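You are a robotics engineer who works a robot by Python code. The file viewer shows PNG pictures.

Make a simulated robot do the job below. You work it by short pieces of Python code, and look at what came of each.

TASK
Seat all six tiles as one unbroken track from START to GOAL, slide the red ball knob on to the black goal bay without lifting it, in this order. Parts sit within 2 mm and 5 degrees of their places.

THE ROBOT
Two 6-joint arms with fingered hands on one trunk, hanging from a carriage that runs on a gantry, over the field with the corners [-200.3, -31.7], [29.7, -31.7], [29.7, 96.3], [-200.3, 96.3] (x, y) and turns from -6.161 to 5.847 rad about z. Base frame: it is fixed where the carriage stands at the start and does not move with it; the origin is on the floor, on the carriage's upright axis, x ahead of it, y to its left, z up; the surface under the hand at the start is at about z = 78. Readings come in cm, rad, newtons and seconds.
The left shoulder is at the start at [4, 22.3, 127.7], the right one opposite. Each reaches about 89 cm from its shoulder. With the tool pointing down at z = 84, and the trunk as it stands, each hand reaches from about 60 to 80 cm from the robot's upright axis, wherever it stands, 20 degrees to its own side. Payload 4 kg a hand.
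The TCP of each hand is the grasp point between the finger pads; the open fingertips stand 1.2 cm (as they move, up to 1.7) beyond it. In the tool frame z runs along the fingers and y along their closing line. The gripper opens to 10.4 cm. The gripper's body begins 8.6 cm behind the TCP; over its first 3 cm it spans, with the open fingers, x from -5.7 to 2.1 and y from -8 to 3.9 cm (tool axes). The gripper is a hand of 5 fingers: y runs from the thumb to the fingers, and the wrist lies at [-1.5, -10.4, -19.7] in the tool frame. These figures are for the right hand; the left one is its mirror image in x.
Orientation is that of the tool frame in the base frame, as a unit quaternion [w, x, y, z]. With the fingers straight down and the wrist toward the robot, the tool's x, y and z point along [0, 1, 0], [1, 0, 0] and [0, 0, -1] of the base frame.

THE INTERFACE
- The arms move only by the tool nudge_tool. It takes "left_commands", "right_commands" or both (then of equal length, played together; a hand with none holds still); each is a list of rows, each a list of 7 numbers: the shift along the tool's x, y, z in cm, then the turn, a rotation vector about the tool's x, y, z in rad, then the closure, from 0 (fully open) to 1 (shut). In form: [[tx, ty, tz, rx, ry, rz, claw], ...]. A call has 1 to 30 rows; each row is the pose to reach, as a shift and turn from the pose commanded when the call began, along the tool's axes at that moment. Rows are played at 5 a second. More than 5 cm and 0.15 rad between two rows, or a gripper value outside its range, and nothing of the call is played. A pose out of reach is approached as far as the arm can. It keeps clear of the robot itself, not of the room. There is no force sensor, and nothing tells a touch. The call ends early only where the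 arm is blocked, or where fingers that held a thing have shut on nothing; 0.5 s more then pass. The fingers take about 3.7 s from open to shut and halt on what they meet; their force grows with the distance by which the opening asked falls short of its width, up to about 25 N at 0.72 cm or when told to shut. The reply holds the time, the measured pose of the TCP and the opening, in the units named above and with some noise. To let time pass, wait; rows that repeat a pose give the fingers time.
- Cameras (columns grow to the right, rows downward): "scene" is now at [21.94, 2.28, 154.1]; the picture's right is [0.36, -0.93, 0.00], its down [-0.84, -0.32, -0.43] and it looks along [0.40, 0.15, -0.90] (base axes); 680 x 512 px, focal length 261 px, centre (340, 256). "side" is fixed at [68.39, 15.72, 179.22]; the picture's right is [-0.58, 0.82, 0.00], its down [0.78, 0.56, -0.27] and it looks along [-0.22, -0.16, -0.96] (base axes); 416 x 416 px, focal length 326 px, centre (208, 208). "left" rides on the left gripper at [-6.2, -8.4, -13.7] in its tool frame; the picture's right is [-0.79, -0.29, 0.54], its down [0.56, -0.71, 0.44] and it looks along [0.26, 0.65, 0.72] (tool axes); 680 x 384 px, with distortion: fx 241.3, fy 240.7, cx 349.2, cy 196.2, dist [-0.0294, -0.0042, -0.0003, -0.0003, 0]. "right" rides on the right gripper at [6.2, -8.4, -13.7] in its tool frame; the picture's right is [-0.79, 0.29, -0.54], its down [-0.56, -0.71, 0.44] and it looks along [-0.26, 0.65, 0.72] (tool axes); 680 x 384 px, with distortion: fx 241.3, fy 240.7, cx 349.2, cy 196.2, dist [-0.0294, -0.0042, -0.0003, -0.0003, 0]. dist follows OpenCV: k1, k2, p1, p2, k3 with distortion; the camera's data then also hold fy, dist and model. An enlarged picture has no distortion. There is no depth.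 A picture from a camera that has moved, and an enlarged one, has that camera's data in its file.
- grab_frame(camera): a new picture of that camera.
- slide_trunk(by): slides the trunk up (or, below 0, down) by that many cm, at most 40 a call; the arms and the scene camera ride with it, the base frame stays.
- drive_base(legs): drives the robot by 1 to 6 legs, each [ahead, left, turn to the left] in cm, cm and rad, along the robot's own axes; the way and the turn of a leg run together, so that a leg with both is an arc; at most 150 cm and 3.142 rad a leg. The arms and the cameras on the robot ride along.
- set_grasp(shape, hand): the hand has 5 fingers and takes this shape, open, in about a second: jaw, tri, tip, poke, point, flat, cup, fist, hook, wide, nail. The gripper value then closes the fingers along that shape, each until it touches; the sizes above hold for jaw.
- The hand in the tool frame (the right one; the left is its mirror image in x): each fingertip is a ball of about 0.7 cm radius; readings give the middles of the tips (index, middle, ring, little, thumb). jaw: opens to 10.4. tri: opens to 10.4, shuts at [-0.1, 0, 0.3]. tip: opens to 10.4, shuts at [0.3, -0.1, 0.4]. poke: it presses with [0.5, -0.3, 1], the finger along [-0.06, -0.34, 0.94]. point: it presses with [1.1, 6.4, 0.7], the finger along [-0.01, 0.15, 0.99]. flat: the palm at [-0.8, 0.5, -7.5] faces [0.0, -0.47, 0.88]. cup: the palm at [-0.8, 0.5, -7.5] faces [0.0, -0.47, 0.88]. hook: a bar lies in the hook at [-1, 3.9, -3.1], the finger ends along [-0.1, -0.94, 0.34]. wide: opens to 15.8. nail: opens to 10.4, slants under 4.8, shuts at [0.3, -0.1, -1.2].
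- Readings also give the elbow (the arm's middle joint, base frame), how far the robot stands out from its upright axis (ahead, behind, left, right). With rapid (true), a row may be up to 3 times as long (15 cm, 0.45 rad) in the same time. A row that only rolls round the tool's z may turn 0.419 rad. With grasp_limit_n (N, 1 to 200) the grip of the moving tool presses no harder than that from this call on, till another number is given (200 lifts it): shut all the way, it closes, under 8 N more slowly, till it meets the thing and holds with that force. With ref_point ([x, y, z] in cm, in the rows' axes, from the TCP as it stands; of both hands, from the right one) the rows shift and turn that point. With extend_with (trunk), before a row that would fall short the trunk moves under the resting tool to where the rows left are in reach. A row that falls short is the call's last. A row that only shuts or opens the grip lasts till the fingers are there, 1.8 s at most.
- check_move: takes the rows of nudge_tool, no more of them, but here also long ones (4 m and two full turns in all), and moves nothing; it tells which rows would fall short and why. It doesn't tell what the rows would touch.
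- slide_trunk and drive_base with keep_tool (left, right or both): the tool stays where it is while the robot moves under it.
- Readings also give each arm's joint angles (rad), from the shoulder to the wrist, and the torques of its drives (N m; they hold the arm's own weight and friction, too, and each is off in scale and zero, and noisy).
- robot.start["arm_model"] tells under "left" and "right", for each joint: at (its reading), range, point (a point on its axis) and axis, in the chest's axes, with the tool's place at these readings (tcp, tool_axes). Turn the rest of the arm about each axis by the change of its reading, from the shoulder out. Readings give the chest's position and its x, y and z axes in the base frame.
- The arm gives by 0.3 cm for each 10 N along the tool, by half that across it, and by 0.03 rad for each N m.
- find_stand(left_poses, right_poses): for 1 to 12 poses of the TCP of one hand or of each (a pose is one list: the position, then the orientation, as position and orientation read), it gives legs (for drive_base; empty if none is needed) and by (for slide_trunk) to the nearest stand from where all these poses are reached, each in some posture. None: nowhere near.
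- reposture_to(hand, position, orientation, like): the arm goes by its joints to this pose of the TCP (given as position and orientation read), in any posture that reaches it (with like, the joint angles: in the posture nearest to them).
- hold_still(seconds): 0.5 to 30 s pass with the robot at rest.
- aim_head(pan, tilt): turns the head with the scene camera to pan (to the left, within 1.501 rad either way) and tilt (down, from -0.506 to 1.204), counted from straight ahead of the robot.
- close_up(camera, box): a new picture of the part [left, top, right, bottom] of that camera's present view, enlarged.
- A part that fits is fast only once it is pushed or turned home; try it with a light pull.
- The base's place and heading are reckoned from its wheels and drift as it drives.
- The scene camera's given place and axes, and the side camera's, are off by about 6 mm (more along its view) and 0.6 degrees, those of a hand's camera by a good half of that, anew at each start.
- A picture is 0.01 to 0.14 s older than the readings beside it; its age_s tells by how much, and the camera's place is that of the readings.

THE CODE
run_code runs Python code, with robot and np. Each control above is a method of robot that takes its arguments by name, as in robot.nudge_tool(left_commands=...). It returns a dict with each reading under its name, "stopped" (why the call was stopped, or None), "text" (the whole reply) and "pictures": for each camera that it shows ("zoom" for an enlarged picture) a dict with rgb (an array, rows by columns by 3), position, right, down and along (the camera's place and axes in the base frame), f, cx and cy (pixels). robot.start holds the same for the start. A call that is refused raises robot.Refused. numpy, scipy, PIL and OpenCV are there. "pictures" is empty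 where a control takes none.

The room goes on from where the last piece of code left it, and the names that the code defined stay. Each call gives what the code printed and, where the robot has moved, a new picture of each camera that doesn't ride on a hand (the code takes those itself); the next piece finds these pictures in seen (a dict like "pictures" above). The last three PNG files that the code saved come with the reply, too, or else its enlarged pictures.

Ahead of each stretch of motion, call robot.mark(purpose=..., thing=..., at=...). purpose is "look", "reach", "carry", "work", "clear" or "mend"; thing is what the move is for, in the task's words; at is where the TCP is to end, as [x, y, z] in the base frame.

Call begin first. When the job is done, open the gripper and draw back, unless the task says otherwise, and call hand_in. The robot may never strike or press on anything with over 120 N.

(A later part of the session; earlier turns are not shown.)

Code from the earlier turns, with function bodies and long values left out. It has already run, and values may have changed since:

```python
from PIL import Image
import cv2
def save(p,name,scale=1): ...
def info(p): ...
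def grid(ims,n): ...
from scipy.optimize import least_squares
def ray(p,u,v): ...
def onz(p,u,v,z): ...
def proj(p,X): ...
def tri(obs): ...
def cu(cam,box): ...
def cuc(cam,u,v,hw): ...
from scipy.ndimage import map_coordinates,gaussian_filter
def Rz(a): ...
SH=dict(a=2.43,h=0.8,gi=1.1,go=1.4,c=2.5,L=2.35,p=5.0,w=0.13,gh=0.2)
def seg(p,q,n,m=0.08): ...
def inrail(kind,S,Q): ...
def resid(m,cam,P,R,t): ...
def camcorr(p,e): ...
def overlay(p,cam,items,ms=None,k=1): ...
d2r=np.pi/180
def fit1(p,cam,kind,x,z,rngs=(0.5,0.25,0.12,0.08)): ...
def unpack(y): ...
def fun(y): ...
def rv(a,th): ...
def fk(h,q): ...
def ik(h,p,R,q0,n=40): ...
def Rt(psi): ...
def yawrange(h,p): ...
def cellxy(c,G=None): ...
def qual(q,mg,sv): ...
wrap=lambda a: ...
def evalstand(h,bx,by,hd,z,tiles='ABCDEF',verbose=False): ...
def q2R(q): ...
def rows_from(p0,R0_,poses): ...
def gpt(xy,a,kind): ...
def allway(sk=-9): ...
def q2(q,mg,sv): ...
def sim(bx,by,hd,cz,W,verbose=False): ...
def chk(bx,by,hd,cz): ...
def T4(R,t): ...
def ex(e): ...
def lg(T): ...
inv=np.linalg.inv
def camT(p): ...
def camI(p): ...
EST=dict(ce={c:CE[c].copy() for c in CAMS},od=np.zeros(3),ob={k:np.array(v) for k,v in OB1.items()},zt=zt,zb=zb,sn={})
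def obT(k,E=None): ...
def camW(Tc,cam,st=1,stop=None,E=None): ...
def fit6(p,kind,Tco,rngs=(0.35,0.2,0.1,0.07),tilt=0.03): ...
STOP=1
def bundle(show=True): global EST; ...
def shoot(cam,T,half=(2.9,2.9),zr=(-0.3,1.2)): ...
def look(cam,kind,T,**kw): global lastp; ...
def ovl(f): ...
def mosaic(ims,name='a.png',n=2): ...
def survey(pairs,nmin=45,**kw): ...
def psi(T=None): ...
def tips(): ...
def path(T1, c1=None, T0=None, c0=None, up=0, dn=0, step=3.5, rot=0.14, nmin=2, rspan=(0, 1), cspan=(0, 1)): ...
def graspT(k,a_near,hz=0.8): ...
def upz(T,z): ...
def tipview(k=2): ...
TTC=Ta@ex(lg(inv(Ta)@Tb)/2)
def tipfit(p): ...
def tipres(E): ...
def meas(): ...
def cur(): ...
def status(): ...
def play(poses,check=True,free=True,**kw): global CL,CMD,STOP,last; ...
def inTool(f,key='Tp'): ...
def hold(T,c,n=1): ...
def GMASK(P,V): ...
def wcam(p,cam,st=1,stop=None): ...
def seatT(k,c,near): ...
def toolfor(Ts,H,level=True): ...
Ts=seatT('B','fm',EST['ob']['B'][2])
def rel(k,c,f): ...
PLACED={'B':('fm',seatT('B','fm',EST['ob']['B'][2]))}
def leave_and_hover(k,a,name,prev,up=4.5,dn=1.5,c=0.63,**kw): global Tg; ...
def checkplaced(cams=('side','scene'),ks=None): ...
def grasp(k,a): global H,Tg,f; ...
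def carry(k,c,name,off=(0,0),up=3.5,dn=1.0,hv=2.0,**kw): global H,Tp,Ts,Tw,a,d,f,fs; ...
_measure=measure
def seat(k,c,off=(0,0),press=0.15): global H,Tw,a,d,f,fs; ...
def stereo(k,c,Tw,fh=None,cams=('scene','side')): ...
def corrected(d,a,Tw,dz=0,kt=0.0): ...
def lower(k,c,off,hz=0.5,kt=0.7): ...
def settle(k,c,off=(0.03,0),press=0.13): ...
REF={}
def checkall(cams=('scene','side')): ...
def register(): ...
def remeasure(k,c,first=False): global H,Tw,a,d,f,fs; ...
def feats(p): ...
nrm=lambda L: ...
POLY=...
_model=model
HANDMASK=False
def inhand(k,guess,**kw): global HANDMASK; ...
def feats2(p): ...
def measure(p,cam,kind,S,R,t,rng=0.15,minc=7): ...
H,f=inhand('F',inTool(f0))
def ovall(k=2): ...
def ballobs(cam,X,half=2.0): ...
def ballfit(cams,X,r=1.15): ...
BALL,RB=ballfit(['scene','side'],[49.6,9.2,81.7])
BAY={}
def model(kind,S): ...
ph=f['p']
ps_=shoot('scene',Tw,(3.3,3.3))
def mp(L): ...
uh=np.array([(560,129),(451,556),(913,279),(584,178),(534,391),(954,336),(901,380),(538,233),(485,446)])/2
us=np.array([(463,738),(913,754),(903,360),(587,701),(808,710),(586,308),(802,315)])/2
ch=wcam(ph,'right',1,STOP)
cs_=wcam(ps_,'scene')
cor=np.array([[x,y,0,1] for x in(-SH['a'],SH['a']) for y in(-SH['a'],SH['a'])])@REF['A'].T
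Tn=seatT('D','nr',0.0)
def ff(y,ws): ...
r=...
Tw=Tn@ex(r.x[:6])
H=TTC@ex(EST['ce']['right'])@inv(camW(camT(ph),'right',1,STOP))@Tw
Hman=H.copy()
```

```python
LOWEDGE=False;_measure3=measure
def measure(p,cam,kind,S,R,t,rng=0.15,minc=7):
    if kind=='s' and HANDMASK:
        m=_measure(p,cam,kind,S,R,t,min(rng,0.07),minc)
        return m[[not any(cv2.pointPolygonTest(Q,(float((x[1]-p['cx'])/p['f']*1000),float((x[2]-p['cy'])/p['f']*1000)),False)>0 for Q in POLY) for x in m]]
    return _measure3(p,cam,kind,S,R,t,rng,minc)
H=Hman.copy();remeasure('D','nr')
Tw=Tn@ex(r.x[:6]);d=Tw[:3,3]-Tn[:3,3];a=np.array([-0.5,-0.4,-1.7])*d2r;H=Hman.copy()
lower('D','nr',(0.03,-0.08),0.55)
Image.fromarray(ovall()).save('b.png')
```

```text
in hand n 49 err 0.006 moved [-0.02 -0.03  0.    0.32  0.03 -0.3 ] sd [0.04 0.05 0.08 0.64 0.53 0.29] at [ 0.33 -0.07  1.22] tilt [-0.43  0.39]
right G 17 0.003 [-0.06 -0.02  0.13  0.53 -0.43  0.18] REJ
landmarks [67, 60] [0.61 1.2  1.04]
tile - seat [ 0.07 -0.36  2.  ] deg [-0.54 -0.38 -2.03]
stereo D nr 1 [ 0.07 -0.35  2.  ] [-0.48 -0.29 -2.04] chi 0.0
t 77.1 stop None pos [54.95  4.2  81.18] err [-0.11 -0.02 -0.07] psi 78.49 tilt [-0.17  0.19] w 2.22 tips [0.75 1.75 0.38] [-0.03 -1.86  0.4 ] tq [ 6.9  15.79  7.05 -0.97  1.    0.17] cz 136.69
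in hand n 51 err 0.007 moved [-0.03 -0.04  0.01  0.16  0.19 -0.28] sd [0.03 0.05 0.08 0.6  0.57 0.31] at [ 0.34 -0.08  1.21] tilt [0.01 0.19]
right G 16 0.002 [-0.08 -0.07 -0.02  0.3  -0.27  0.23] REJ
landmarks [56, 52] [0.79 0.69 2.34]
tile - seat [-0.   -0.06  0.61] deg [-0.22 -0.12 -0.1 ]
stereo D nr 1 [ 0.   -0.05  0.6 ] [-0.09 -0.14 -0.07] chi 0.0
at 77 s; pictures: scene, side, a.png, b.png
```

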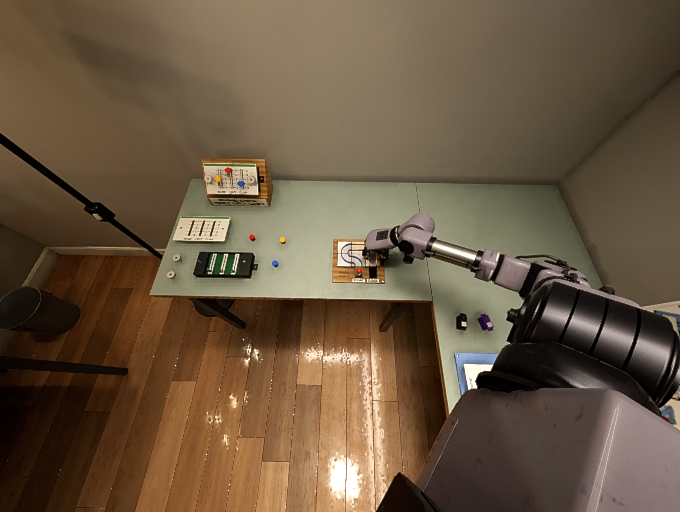

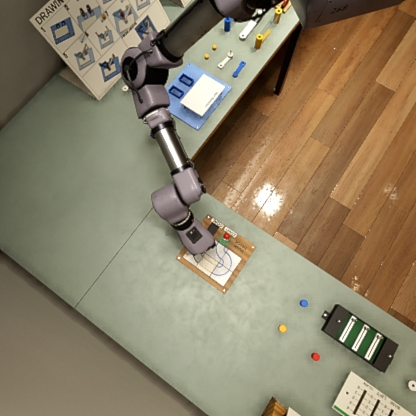

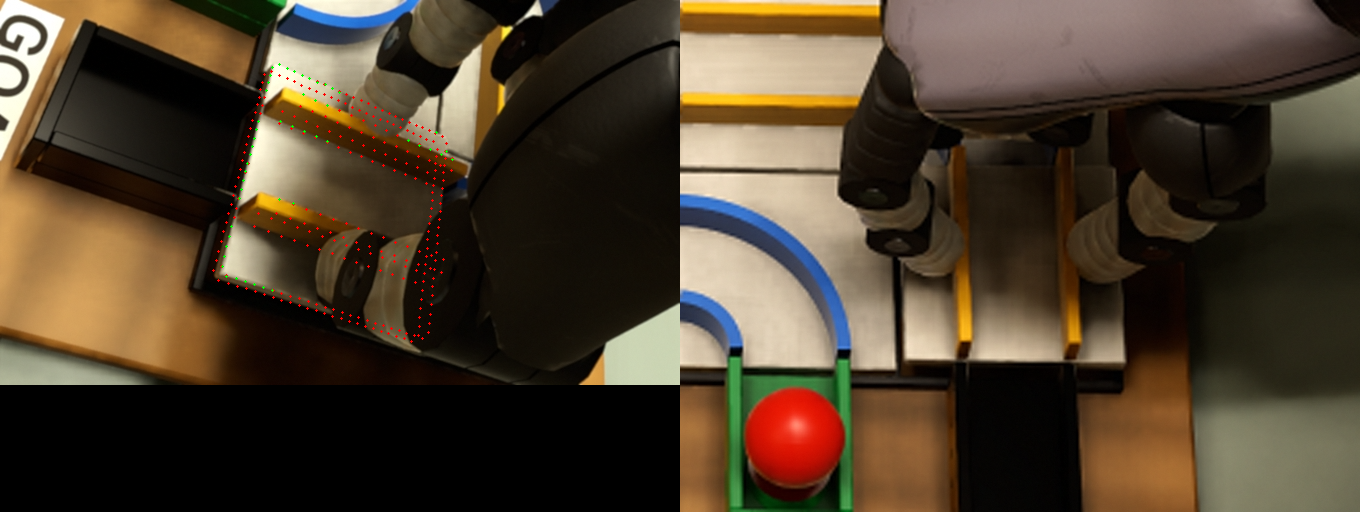

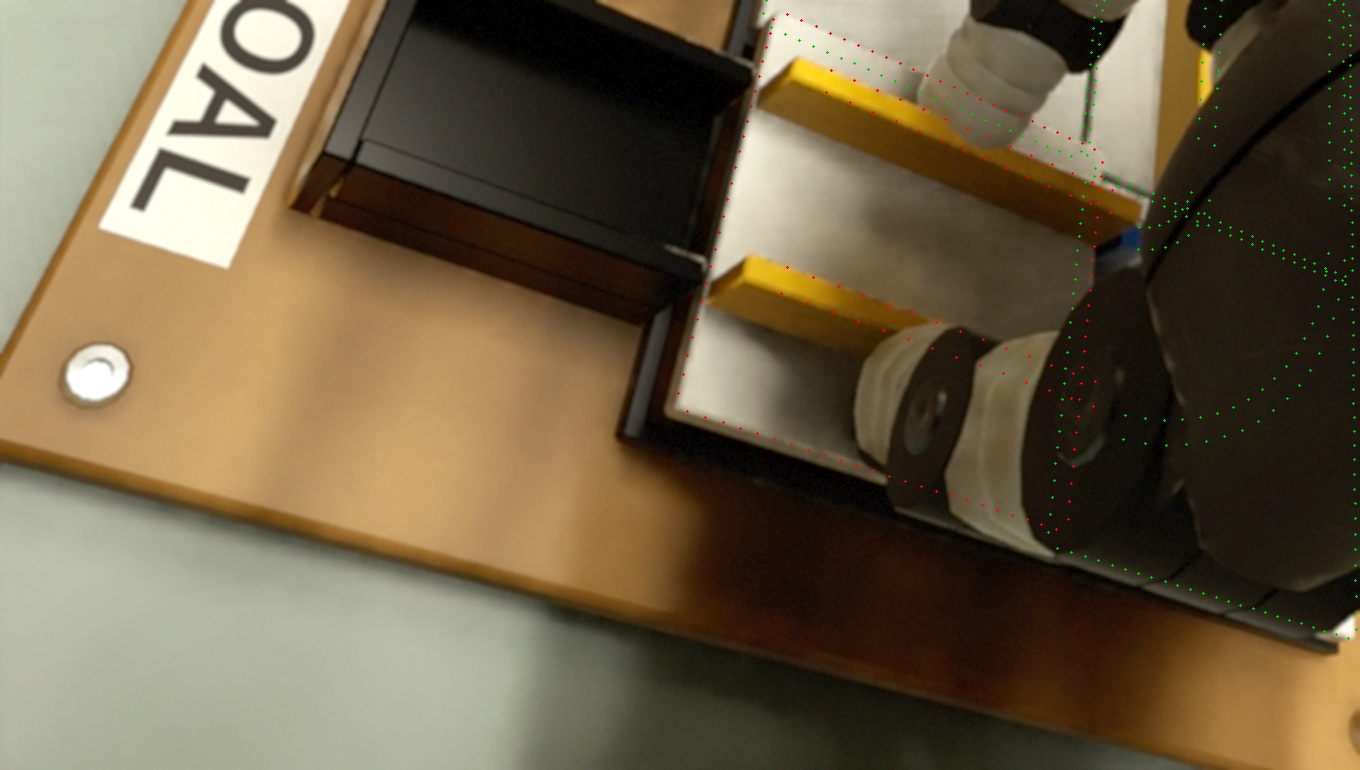

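```python
settle('D','nr',(0.04,-0.02));Image.fromarray(ovall()).save('b.png')
```

```text
t 78.1 stop None pos [55.1   4.31 80.6 ] err [-0.    0.05  0.09] psi 78.42 tilt [-0.15  0.28] w 2.23 tips [0.75 1.75 0.38] [-0.01 -1.97  0.28] tq [ 6.65 15.34  5.64 -1.24  0.78  0.02] cz 136.7
in hand n 52 err 0.004 moved [ 0.    0.01  0.    0.69 -1.5   0.33] sd [0.03 0.04 0.08 0.6  0.76 0.4 ] at [ 0.34 -0.07  1.21] tilt [-1.48 -0.5 ]
right G 14 0.006 [ 0.02  0.07  0.01 -0.1   0.08 -0.03] REJ
landmarks [55, 50] [0.81 1.18 0.86]
tile - seat [ 0.09  0.03 -0.06] deg [ 0.53 -1.6   0.14]
stereo D nr 1 [ 0.09  0.03 -0.06] [ 0.54 -1.51  0.14] chi 0.0
at 78 s; pictures: scene, side, a.png, b.png
```

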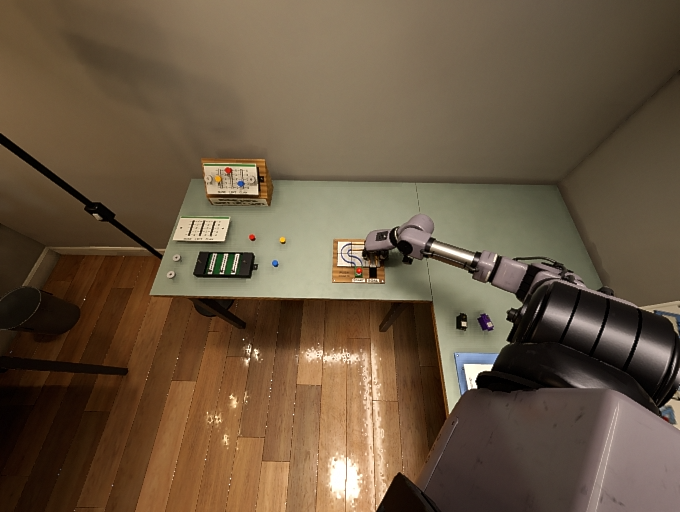

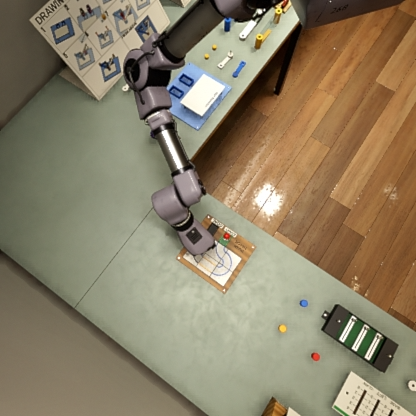

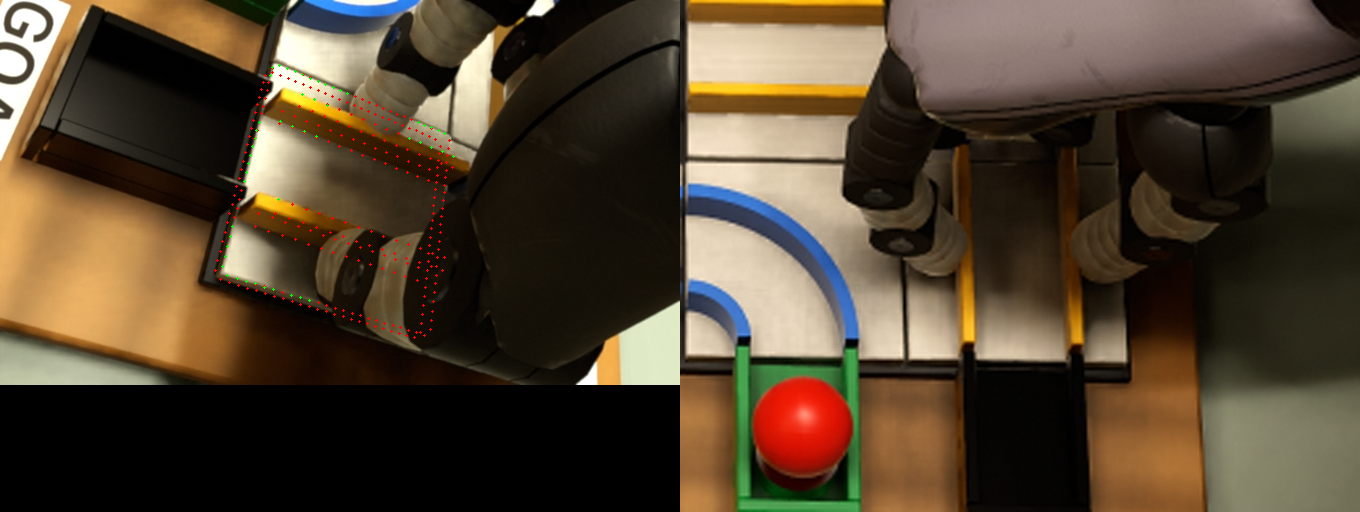

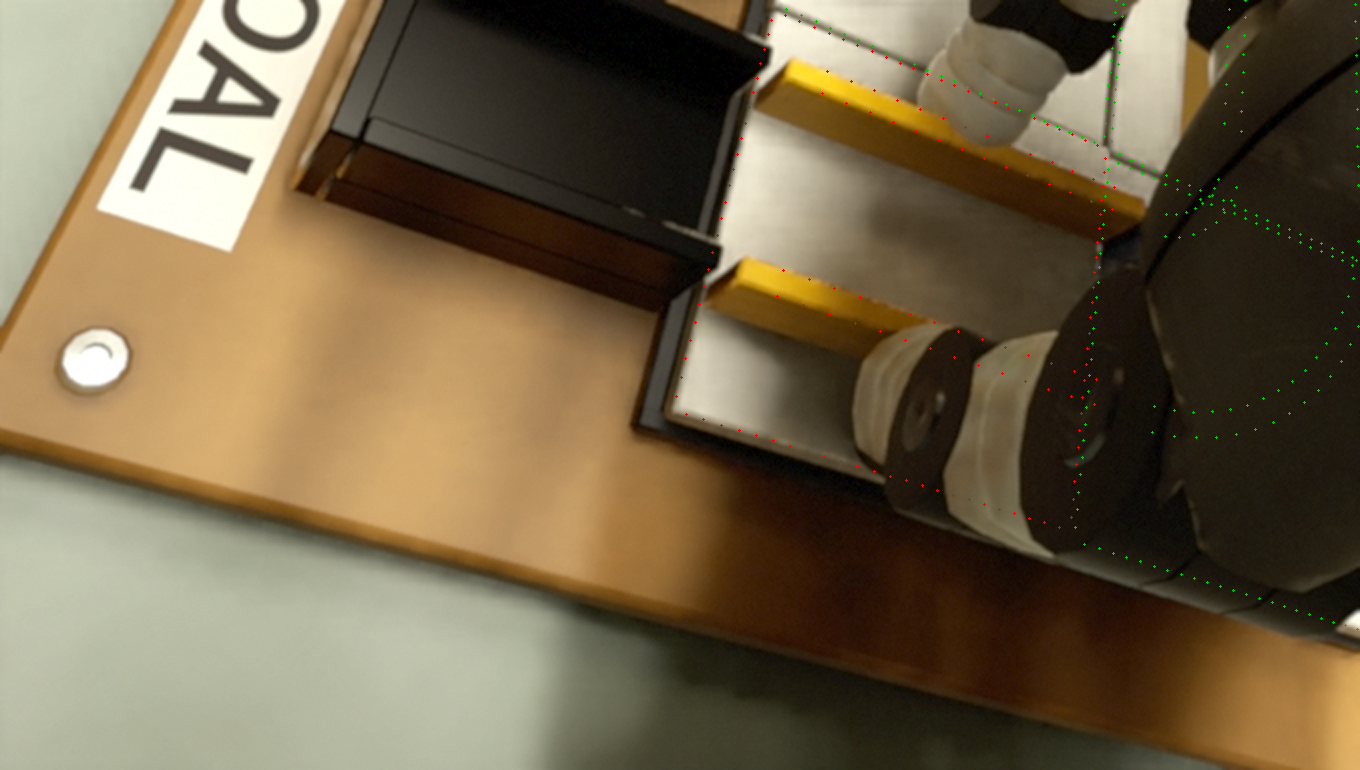

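```python
PLACED['D']=('nr',Ts)
PB=np.array([-0.1,0.0,0.35]);Rk=Rt(80);Tk=T4(Rk,BALL-Rk@PB)
T=cur();robot.mark(purpose='clear',thing='straight tile',at=upz(T,4.5)[:3,3].tolist())
play(hold(T,0.66),free=False)
robot.mark(purpose='reach',thing='red ball knob',at=Tk[:3,3].tolist())
play(path(upz(Tk,3.2),0.55,up=4.6,step=2.5))
last=robot.set_grasp(shape='tri',hand='right');CL=0.0;STOP+=1;status();print(last['right_fingertips'])
ims=checkall();register();X,r_=ballfit(['scene','right'],BALL,RB)
mosaic(ims+[cuc('right',330,240,150)['rgb']])
```

```text
t 79.6 stop None pos [55.14  4.15 80.53] err [ 0.03 -0.11  0.02] psi 78.44 tilt [-0.12  0.16] w 3.72 tips [0.82 2.4  0.26] [-0.02 -2.63  0.27] tq [ 6.88 16.41  7.82 -0.71  1.09  0.22] cz 136.69
t 81.5 stop None pos [49.54  9.16 85.1 ] err [ 0.05 -0.09 -0.08] psi 79.96 tilt [ 0.1  -0.09] w 4.56 tips [0.77 2.87 0.37] [-0.01 -3.03  0.33] tq [ 6.93 13.44  8.19 -0.96  1.09  0.13] cz 136.69
t 82.4 stop None pos [49.52  9.16 85.09] err [ 0.01 -0.06 -0.07] psi 79.95 tilt [ 0.03 -0.07] w 9.5 tips [1.06 5.4  0.39] [-0.09 -5.99  0.22] tq [ 6.57 13.46  8.68 -1.04  1.06  0.15] cz 136.69
[[1.06, 5.4, 0.39], [-1.02, 5.31, 0.4], [-2.64, -0.72, -5.61], [-4.25, -0.95, -6.17], [-0.09, -5.99, 0.22]]
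stereo B fm 1 [ 0.04 -0.04 -0.1 ] [-0.85 -0.77  0.04] chi 0.0
stereo C fr 1 [ 0.08 -0.    0.3 ] [ 1.06 -0.58 -0.06] chi 0.0
stereo E nl 2 [-0.    0.01 -0.03] [-0.52 -0.11 -1.06] chi 1.1
stereo A nm 2 [0.05 0.08 0.01] [ 0.24 -0.15  0.33] chi 1.0
stereo F fl 2 [ 0.06  0.07 -0.04] [ 0.18  0.3  -0.03] chi 2.2
stereo D nr 1 [0.09 0.02 0.27] [ 1.03  0.34 -0.43] chi 0.0
landmarks [101, 45] [1.31 0.6  1.83]
ball [49.55  9.23 81.64] 1.07 0.010008756797664886
at 83 s; pictures: scene, side, a.png
```

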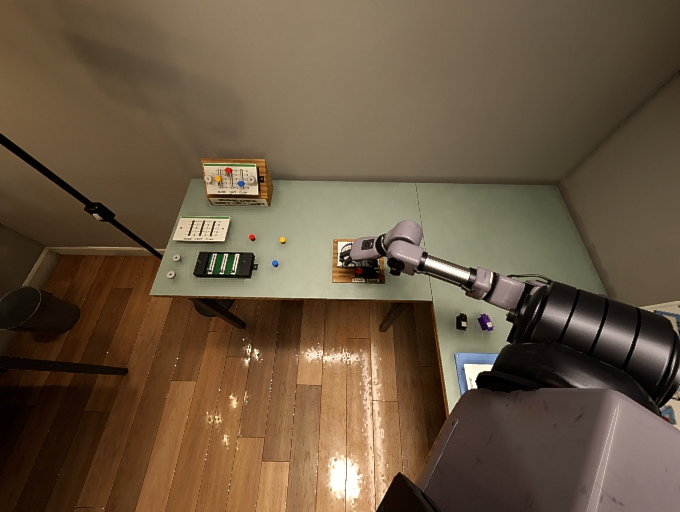

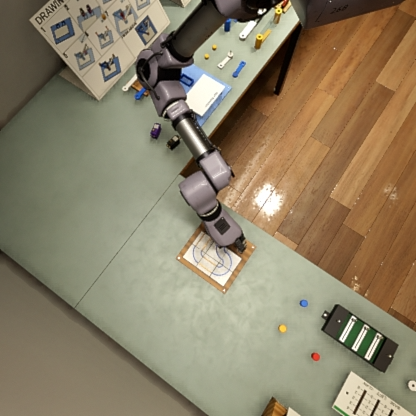

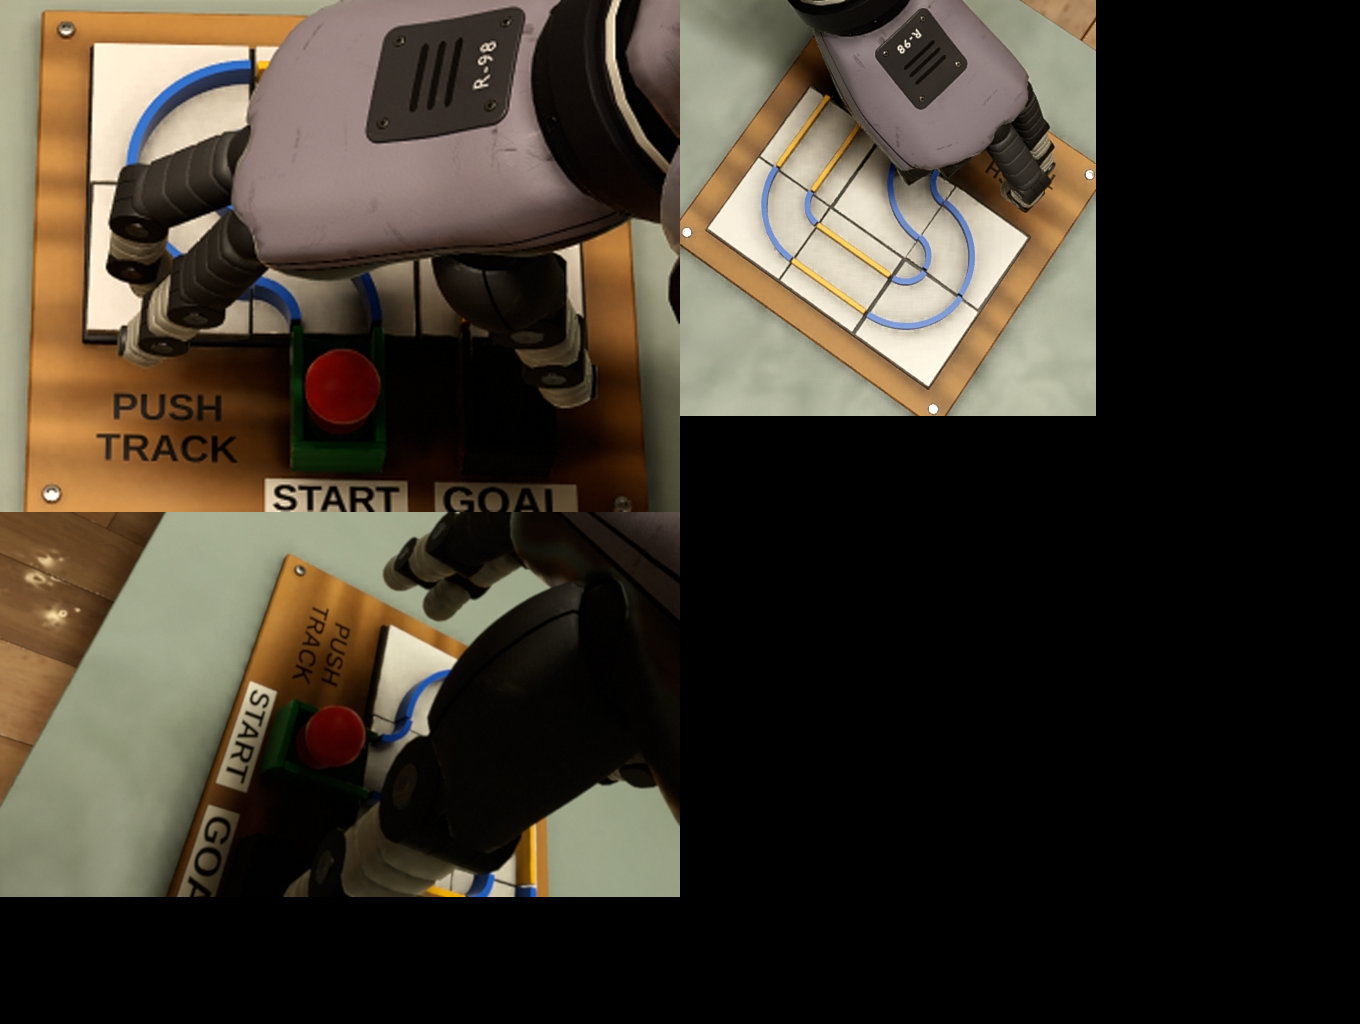

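```python
BALL=(BALL+X)/2
PB=np.array([-0.1,0.0,0.42]);Tk=T4(Rk,BALL-Rk@PB);T0=cur();n=12
ps=[(T0[:3,3]+(Tk[:3,3]-T0[:3,3])*(0.5-0.5*np.cos(np.pi*(i+1)/n)),Rk,0.68*(i+1)/n) for i in range(n)]
play(ps);print(last['right_fingertips'])
def ballfit2(X,cams=('scene','right','side')):
    ob=[ballobs(cam,X) for cam in cams];X=np.array(X,float);ims=[]
    for rng in(0.45,0.2,0.12):
        RS=[];QS=[]
        for ci,(p,c,im) in enumerate(ob):
            dd=X-c['position'];dd/=np.linalg.norm(dd);e1=np.cross(dd,[0,0,1.]);e1/=np.linalg.norm(e1);e2=np.cross(e1,dd);rr=np.linspace(RB-rng,RB+rng,41)
            for t in np.linspace(0,360,72,endpoint=False)*d2r:
                if cams[ci]!='side' and 215<t/d2r<325: continue
                q=proj(c,X+rr[:,None]*(e1*np.cos(t)+e2*np.sin(t)));v=np.stack([map_coordinates(im[...,j],[q[:,1]-.5,q[:,0]-.5],order=1) for j in range(3)],1)
                ff_=v[:,0]-2*v[:,1];j=(-np.gradient(ff_)).argmax()
                if ff_[0]>20 and ff_[0]-ff_[-1]>20 and 2<j<38: RS.append(ray(c,*q[j]));QS.append((ci,*q[j]))
        O=np.array([x[0] for x in RS]);D=np.array([x[1] for x in RS]);X0=X.copy()
        s=least_squares(lambda y:np.r_[np.linalg.norm(np.cross(y-O,D),axis=1)-RB,(y-X0)*0.03],X,loss='cauchy',f_scale=0.03 if rng<.3 else .1);X=s.x
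    for ci,(p,c,im) in enumerate(ob):
        im=(255*(p['rgb']/255.)**0.7).astype('uint8');dd=X-c['position'];dd/=np.linalg.norm(dd);e1=np.cross(dd,[0,0,1.]);e1/=np.linalg.norm(e1);e2=np.cross(e1,dd)
        for t in np.linspace(0,6.28,30): cv2.circle(im,tuple(int(x) for x in proj(c,X+RB*(e1*np.cos(t)+e2*np.sin(t)))),1,(0,255,0),-1)
        ims.append(im)
    print('ball',X,[sum(q[0]==i for q in QS) for i in range(len(cams))],round(float(np.median(abs(s.fun))),3));return X,ims
register();X,ims=ballfit2(BALL,('scene','right'));mosaic(ims)
def balltool(X): return (TTC@ex(EST['ce']['right'])@inv(camW(camT(robot.grab_frame(camera='right')['pictures']['right']),'right',1,STOP))@np.r_[X,1])[:3]
bt=balltool(X);print('ball in tool',bt,np.linalg.norm(np.array(last['right_fingertips'])-bt,axis=1))
```

```text
t 86.0 stop None pos [49.36  9.16 82.12] err [-0.11 -0.08  0.06] psi 79.94 tilt [ 0.06 -0.09] w 3.26 tips [0.74 2.42 0.47] [ 0.02 -2.36  0.32] tq [ 6.73 12.86  8.39 -0.89  0.92  0.11] cz 136.69
[[0.74, 2.42, 0.47], [-0.95, 2.31, 0.23], [-2.64, -0.72, -5.61], [-4.25, -0.95, -6.17], [0.02, -2.36, 0.32]]
landmarks [77] [1.67 1.2 ]
ball [49.55  9.24 81.58] [51, 47] 0.013
ball in tool [-0.17  0.13  0.59] [2.47 2.34 6.73 7.97 2.51]
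at 86 s; pictures: scene, side, a.png
```

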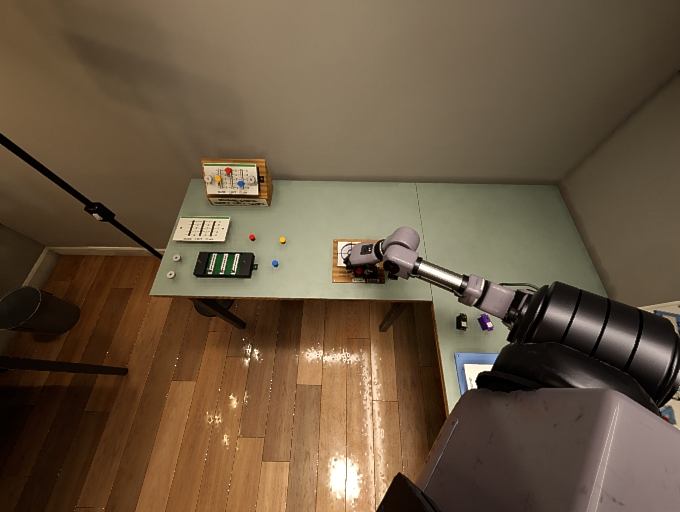

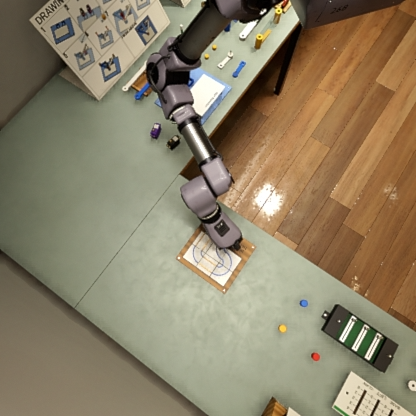

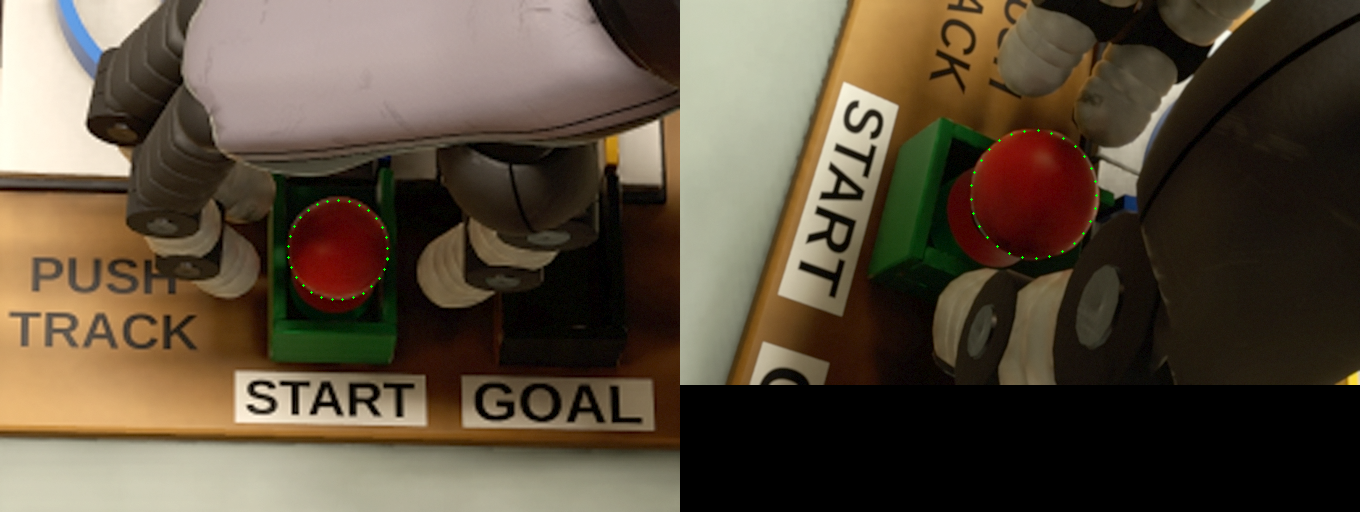

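```python
T1=upz(cur(),-0.08)
play(hold(T1,1.0),free=False,grasp_limit_n=8);print(last['right_fingertips'])
register();X,ims=ballfit2(X,('scene','right'));mosaic(ims)
bt=balltool(X);print('ball in tool',bt,np.linalg.norm(np.array(last['right_fingertips'])-bt,axis=1))
```

```text
t 87.7 stop None pos [49.45  9.17 81.97] err [ 0.01 -0.05 -0.03] psi 79.96 tilt [ 0.02 -0.04] w 1.43 tips [0.69 1.33 0.39] [-0.11 -1.59  0.26] tq [ 6.5  12.15  8.47 -0.95  0.93  0.16] cz 136.69
[[0.69, 1.33, 0.39], [-1.06, 1.43, 0.39], [-2.67, -0.66, -6.08], [-4.15, -0.99, -6.66], [-0.11, -1.59, 0.26]]
landmarks [77] [0.88 0.95]
ball [49.69  9.14 81.57] [21, 34] 0.014
ball in tool [-0.23  0.04  0.44] [1.59 1.62 6.99 8.17 1.64]
at 88 s; pictures: scene, side, a.png
```

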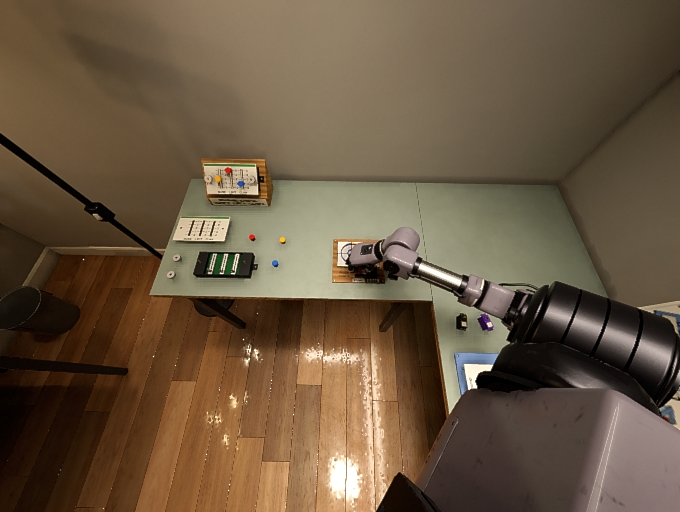

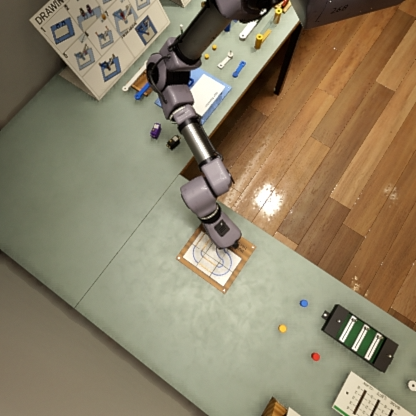

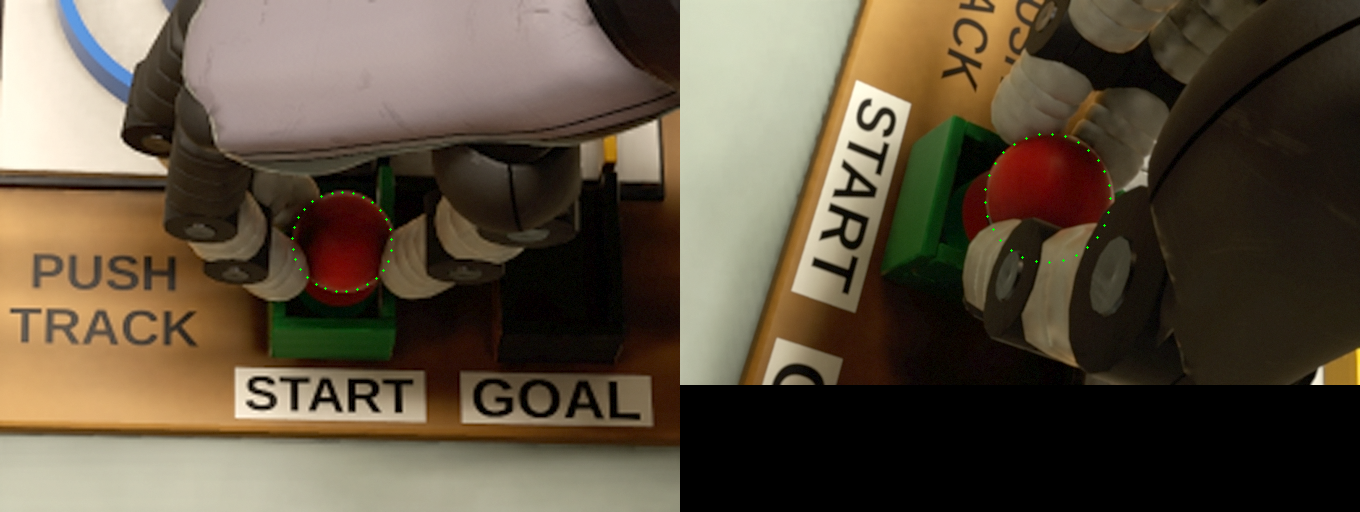

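```python
gx,gy=57.22,9.23
arc=lambda cx,cy,a0,a1:np.c_[cx+2.5*np.cos(np.linspace(a0,a1,80)*d2r),cy+2.5*np.sin(np.linspace(a0,a1,80)*d2r)]
TR=np.vstack([[[49.69,gy]],arc(gx-5,gy+2.5,-90,0),arc(gx,gy+2.5,180,0),arc(gx,gy-2.5,0,-90),[[49.65,gy-5]]]);SS=np.r_[0,np.cumsum(np.linalg.norm(np.diff(TR,axis=0),axis=1)+1e-9)]
trk=lambda s:np.array([np.interp(s,SS,TR[:,0]),np.interp(s,SS,TR[:,1])])
Rk=cur()[:3,:3];OFF=0.5*(Rk@bt)[:2]+0.5*(X-cur()[:3,3])[:2];ZK=cur()[2,3]-0.06;print(SS[-1],OFF)
def slide(s0,s1,step=0.55):
    for n in range(2,31):
        v=np.minimum(1,np.minimum(np.arange(1,n+1),np.arange(n,0,-1))/2.)
        if v.sum()*step>=s1-s0: break
    play([(np.r_[trk(s)-OFF,ZK],Rk,1.0) for s in s0+(s1-s0)*np.cumsum(v)/v.sum()],free=False)
def knobcheck(s):
    global X,bt
    register();X,ims=ballfit2(np.r_[trk(s),81.58],('scene','right'));bt=balltool(X);print('off track',X[:2]-trk(s),'in tool',bt)
    mosaic(ims+[shoot(cam,obT('G')@ex([-2,0,0,0,0,0]),(7.5,7.9))['rgb'] for cam in('scene','side')])
T=cur();print(robot.check_move(right_commands=rows_from(T[:3,3],T[:3,:3],[(np.r_[trk(s)-OFF,ZK],Rk,1.0) for s in np.linspace(1,SS[-1],28)]))['text'][:100])
robot.mark(purpose='work',thing='red ball knob',at=[*(trk(SS[-1])-OFF).tolist(),float(ZK)])
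slide(0,10.4);knobcheck(10.4)
```

```text
30.80731662419112 [ 0.25 -0.04]
every row is in reach
right fingertips at the last pose, as now bent (base frame): [[48.9, 5.7, 81.5
t 92.1 stop None pos [56.9  14.24 81.99] err [-0.09 -0.04  0.05] psi 79.91 tilt [-0.03 -0.08] w 1.22 tips [0.69 1.3  0.53] [-0.11 -1.48  0.3 ] tq [12.53 13.69  8.35 -0.9   0.99  0.23] cz 136.69
landmarks [44, 48, 82] [1.36 1.55 1.67 1.63]
ball [57.25 14.27 81.56] [21, 32] 0.013
off track [0.02 0.05] in tool [-0.26  0.06  0.43]
at 92 s; pictures: scene, side, a.png
```

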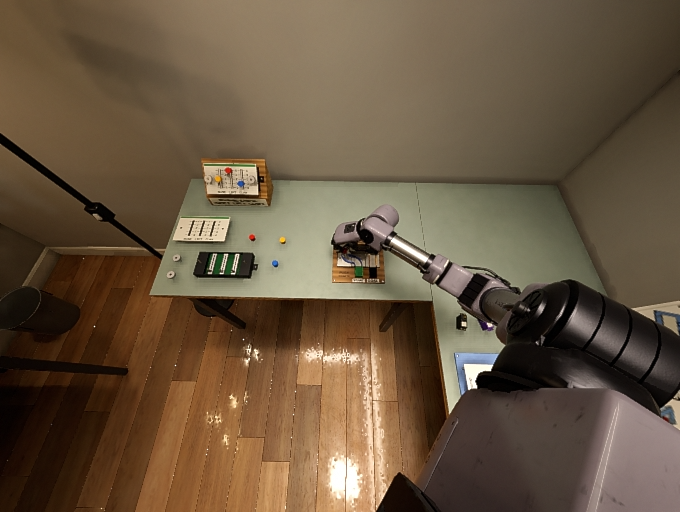

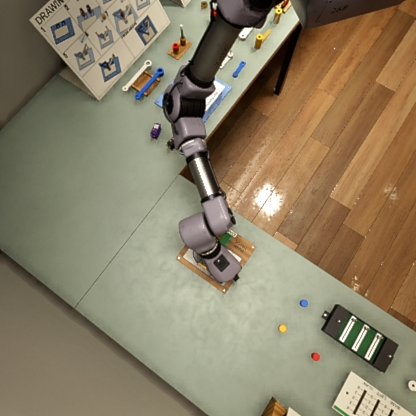

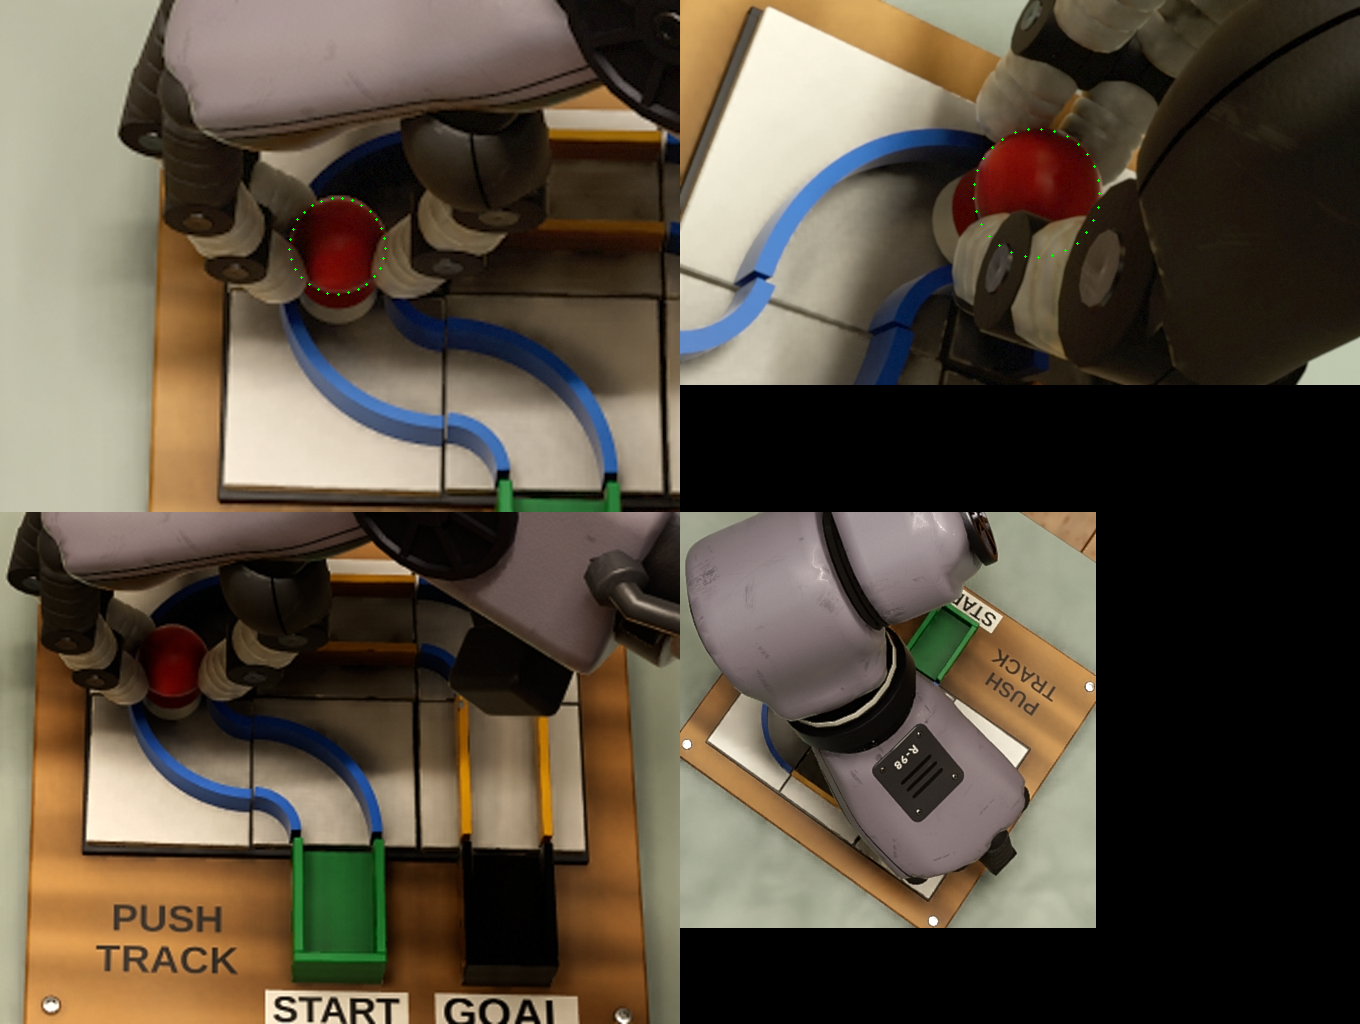

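```python
slide(10.4,25.5);knobcheck(25.5)
```

```text
t 98.3 stop None pos [54.65  4.38 81.89] err [-0.06  0.11 -0.05] psi 79.85 tilt [-0.01 -0.05] w 1.29 tips [0.74 1.08 0.39] [-0.08 -1.48  0.26] tq [ 6.37 17.26  7.15 -1.    1.02  0.22] cz 136.69
landmarks [55, 47] [0.72 1.47 1.15]
ball [54.93  4.3  81.56] [28, 32] 0.009
off track [-0.02  0.07] in tool [-0.23 -0.03  0.34]
at 98 s; pictures: scene, side, a.png
```

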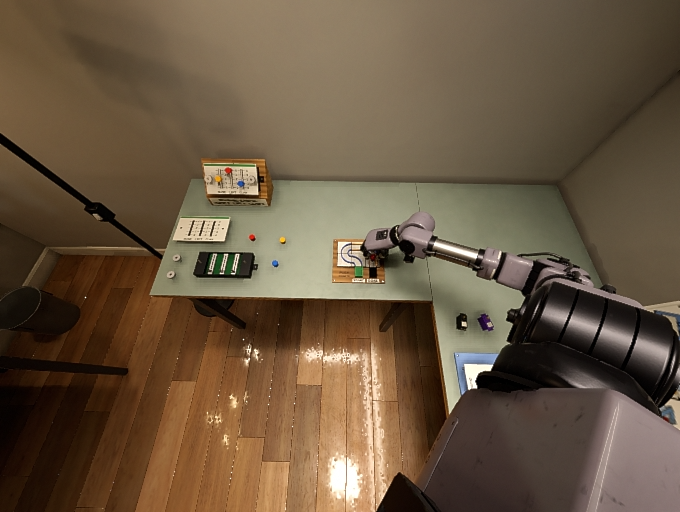

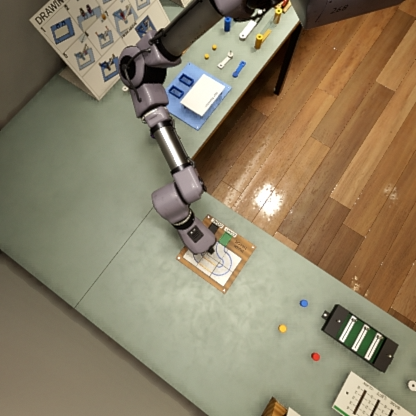

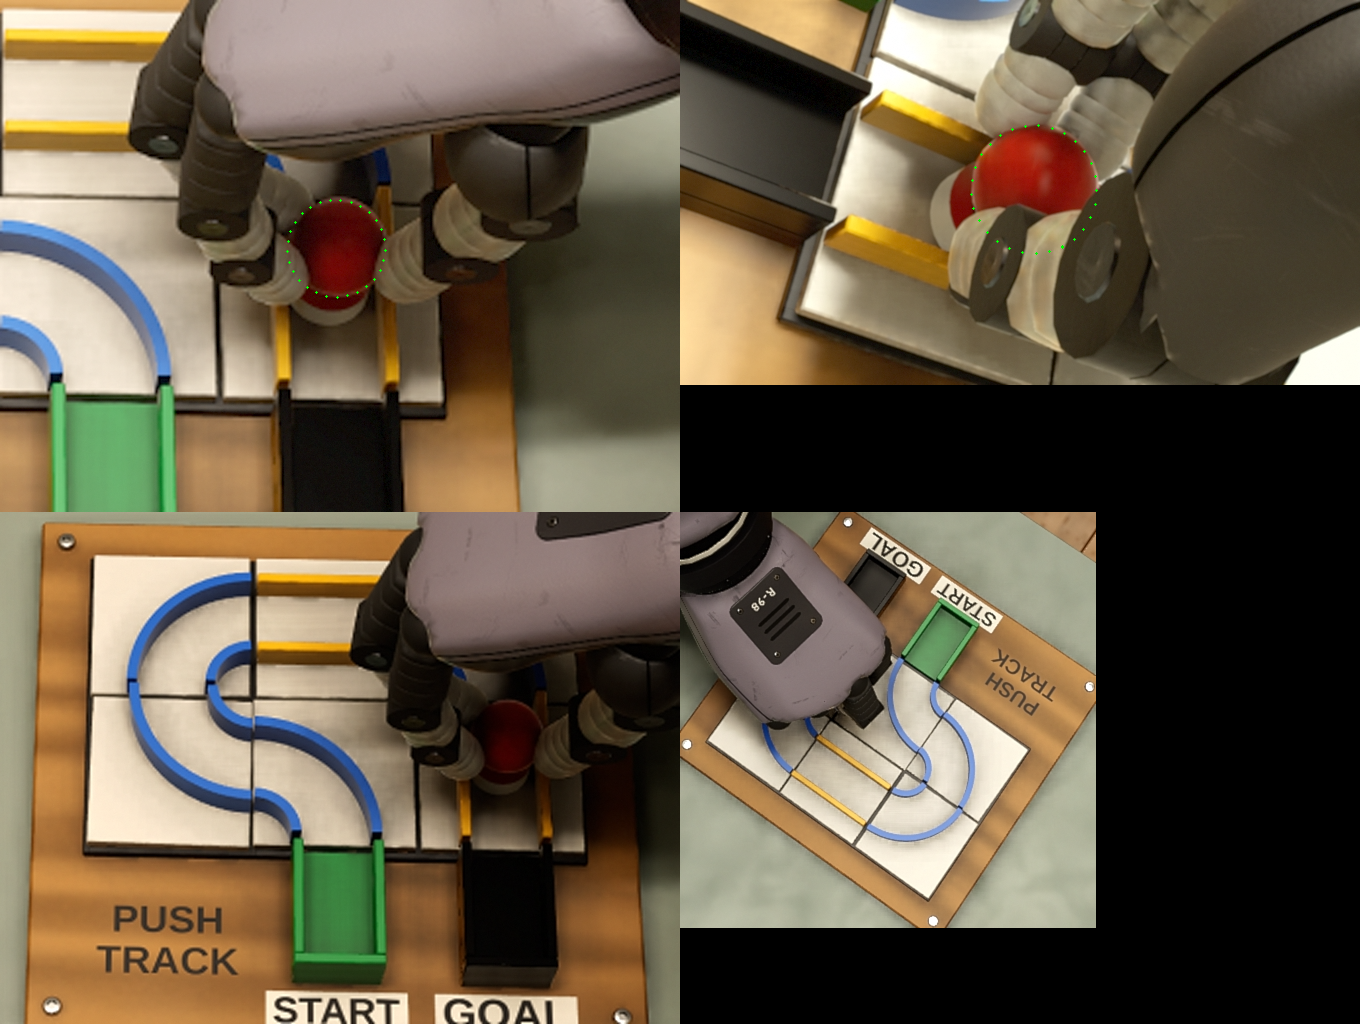

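```python
OFF=OFF+[0.02,0.05];slide(25.5,SS[-1]);knobcheck(SS[-1])
```

```text
t 100.8 stop None pos [49.45  4.17 81.98] err [ 0.06 -0.05  0.04] psi 79.86 tilt [ 0.11 -0.14] w 1.24 tips [0.74 1.08 0.39] [-0.1  -1.57  0.28] tq [ 5.12 12.63  7.44 -1.06  0.9   0.13] cz 136.69
landmarks [44] [0.73 0.48]
ball [49.74  4.13 81.53] [28, 32] 0.011
off track [ 0.09 -0.1 ] in tool [-0.33  0.08  0.49]
at 101 s; pictures: scene, side, a.png
```

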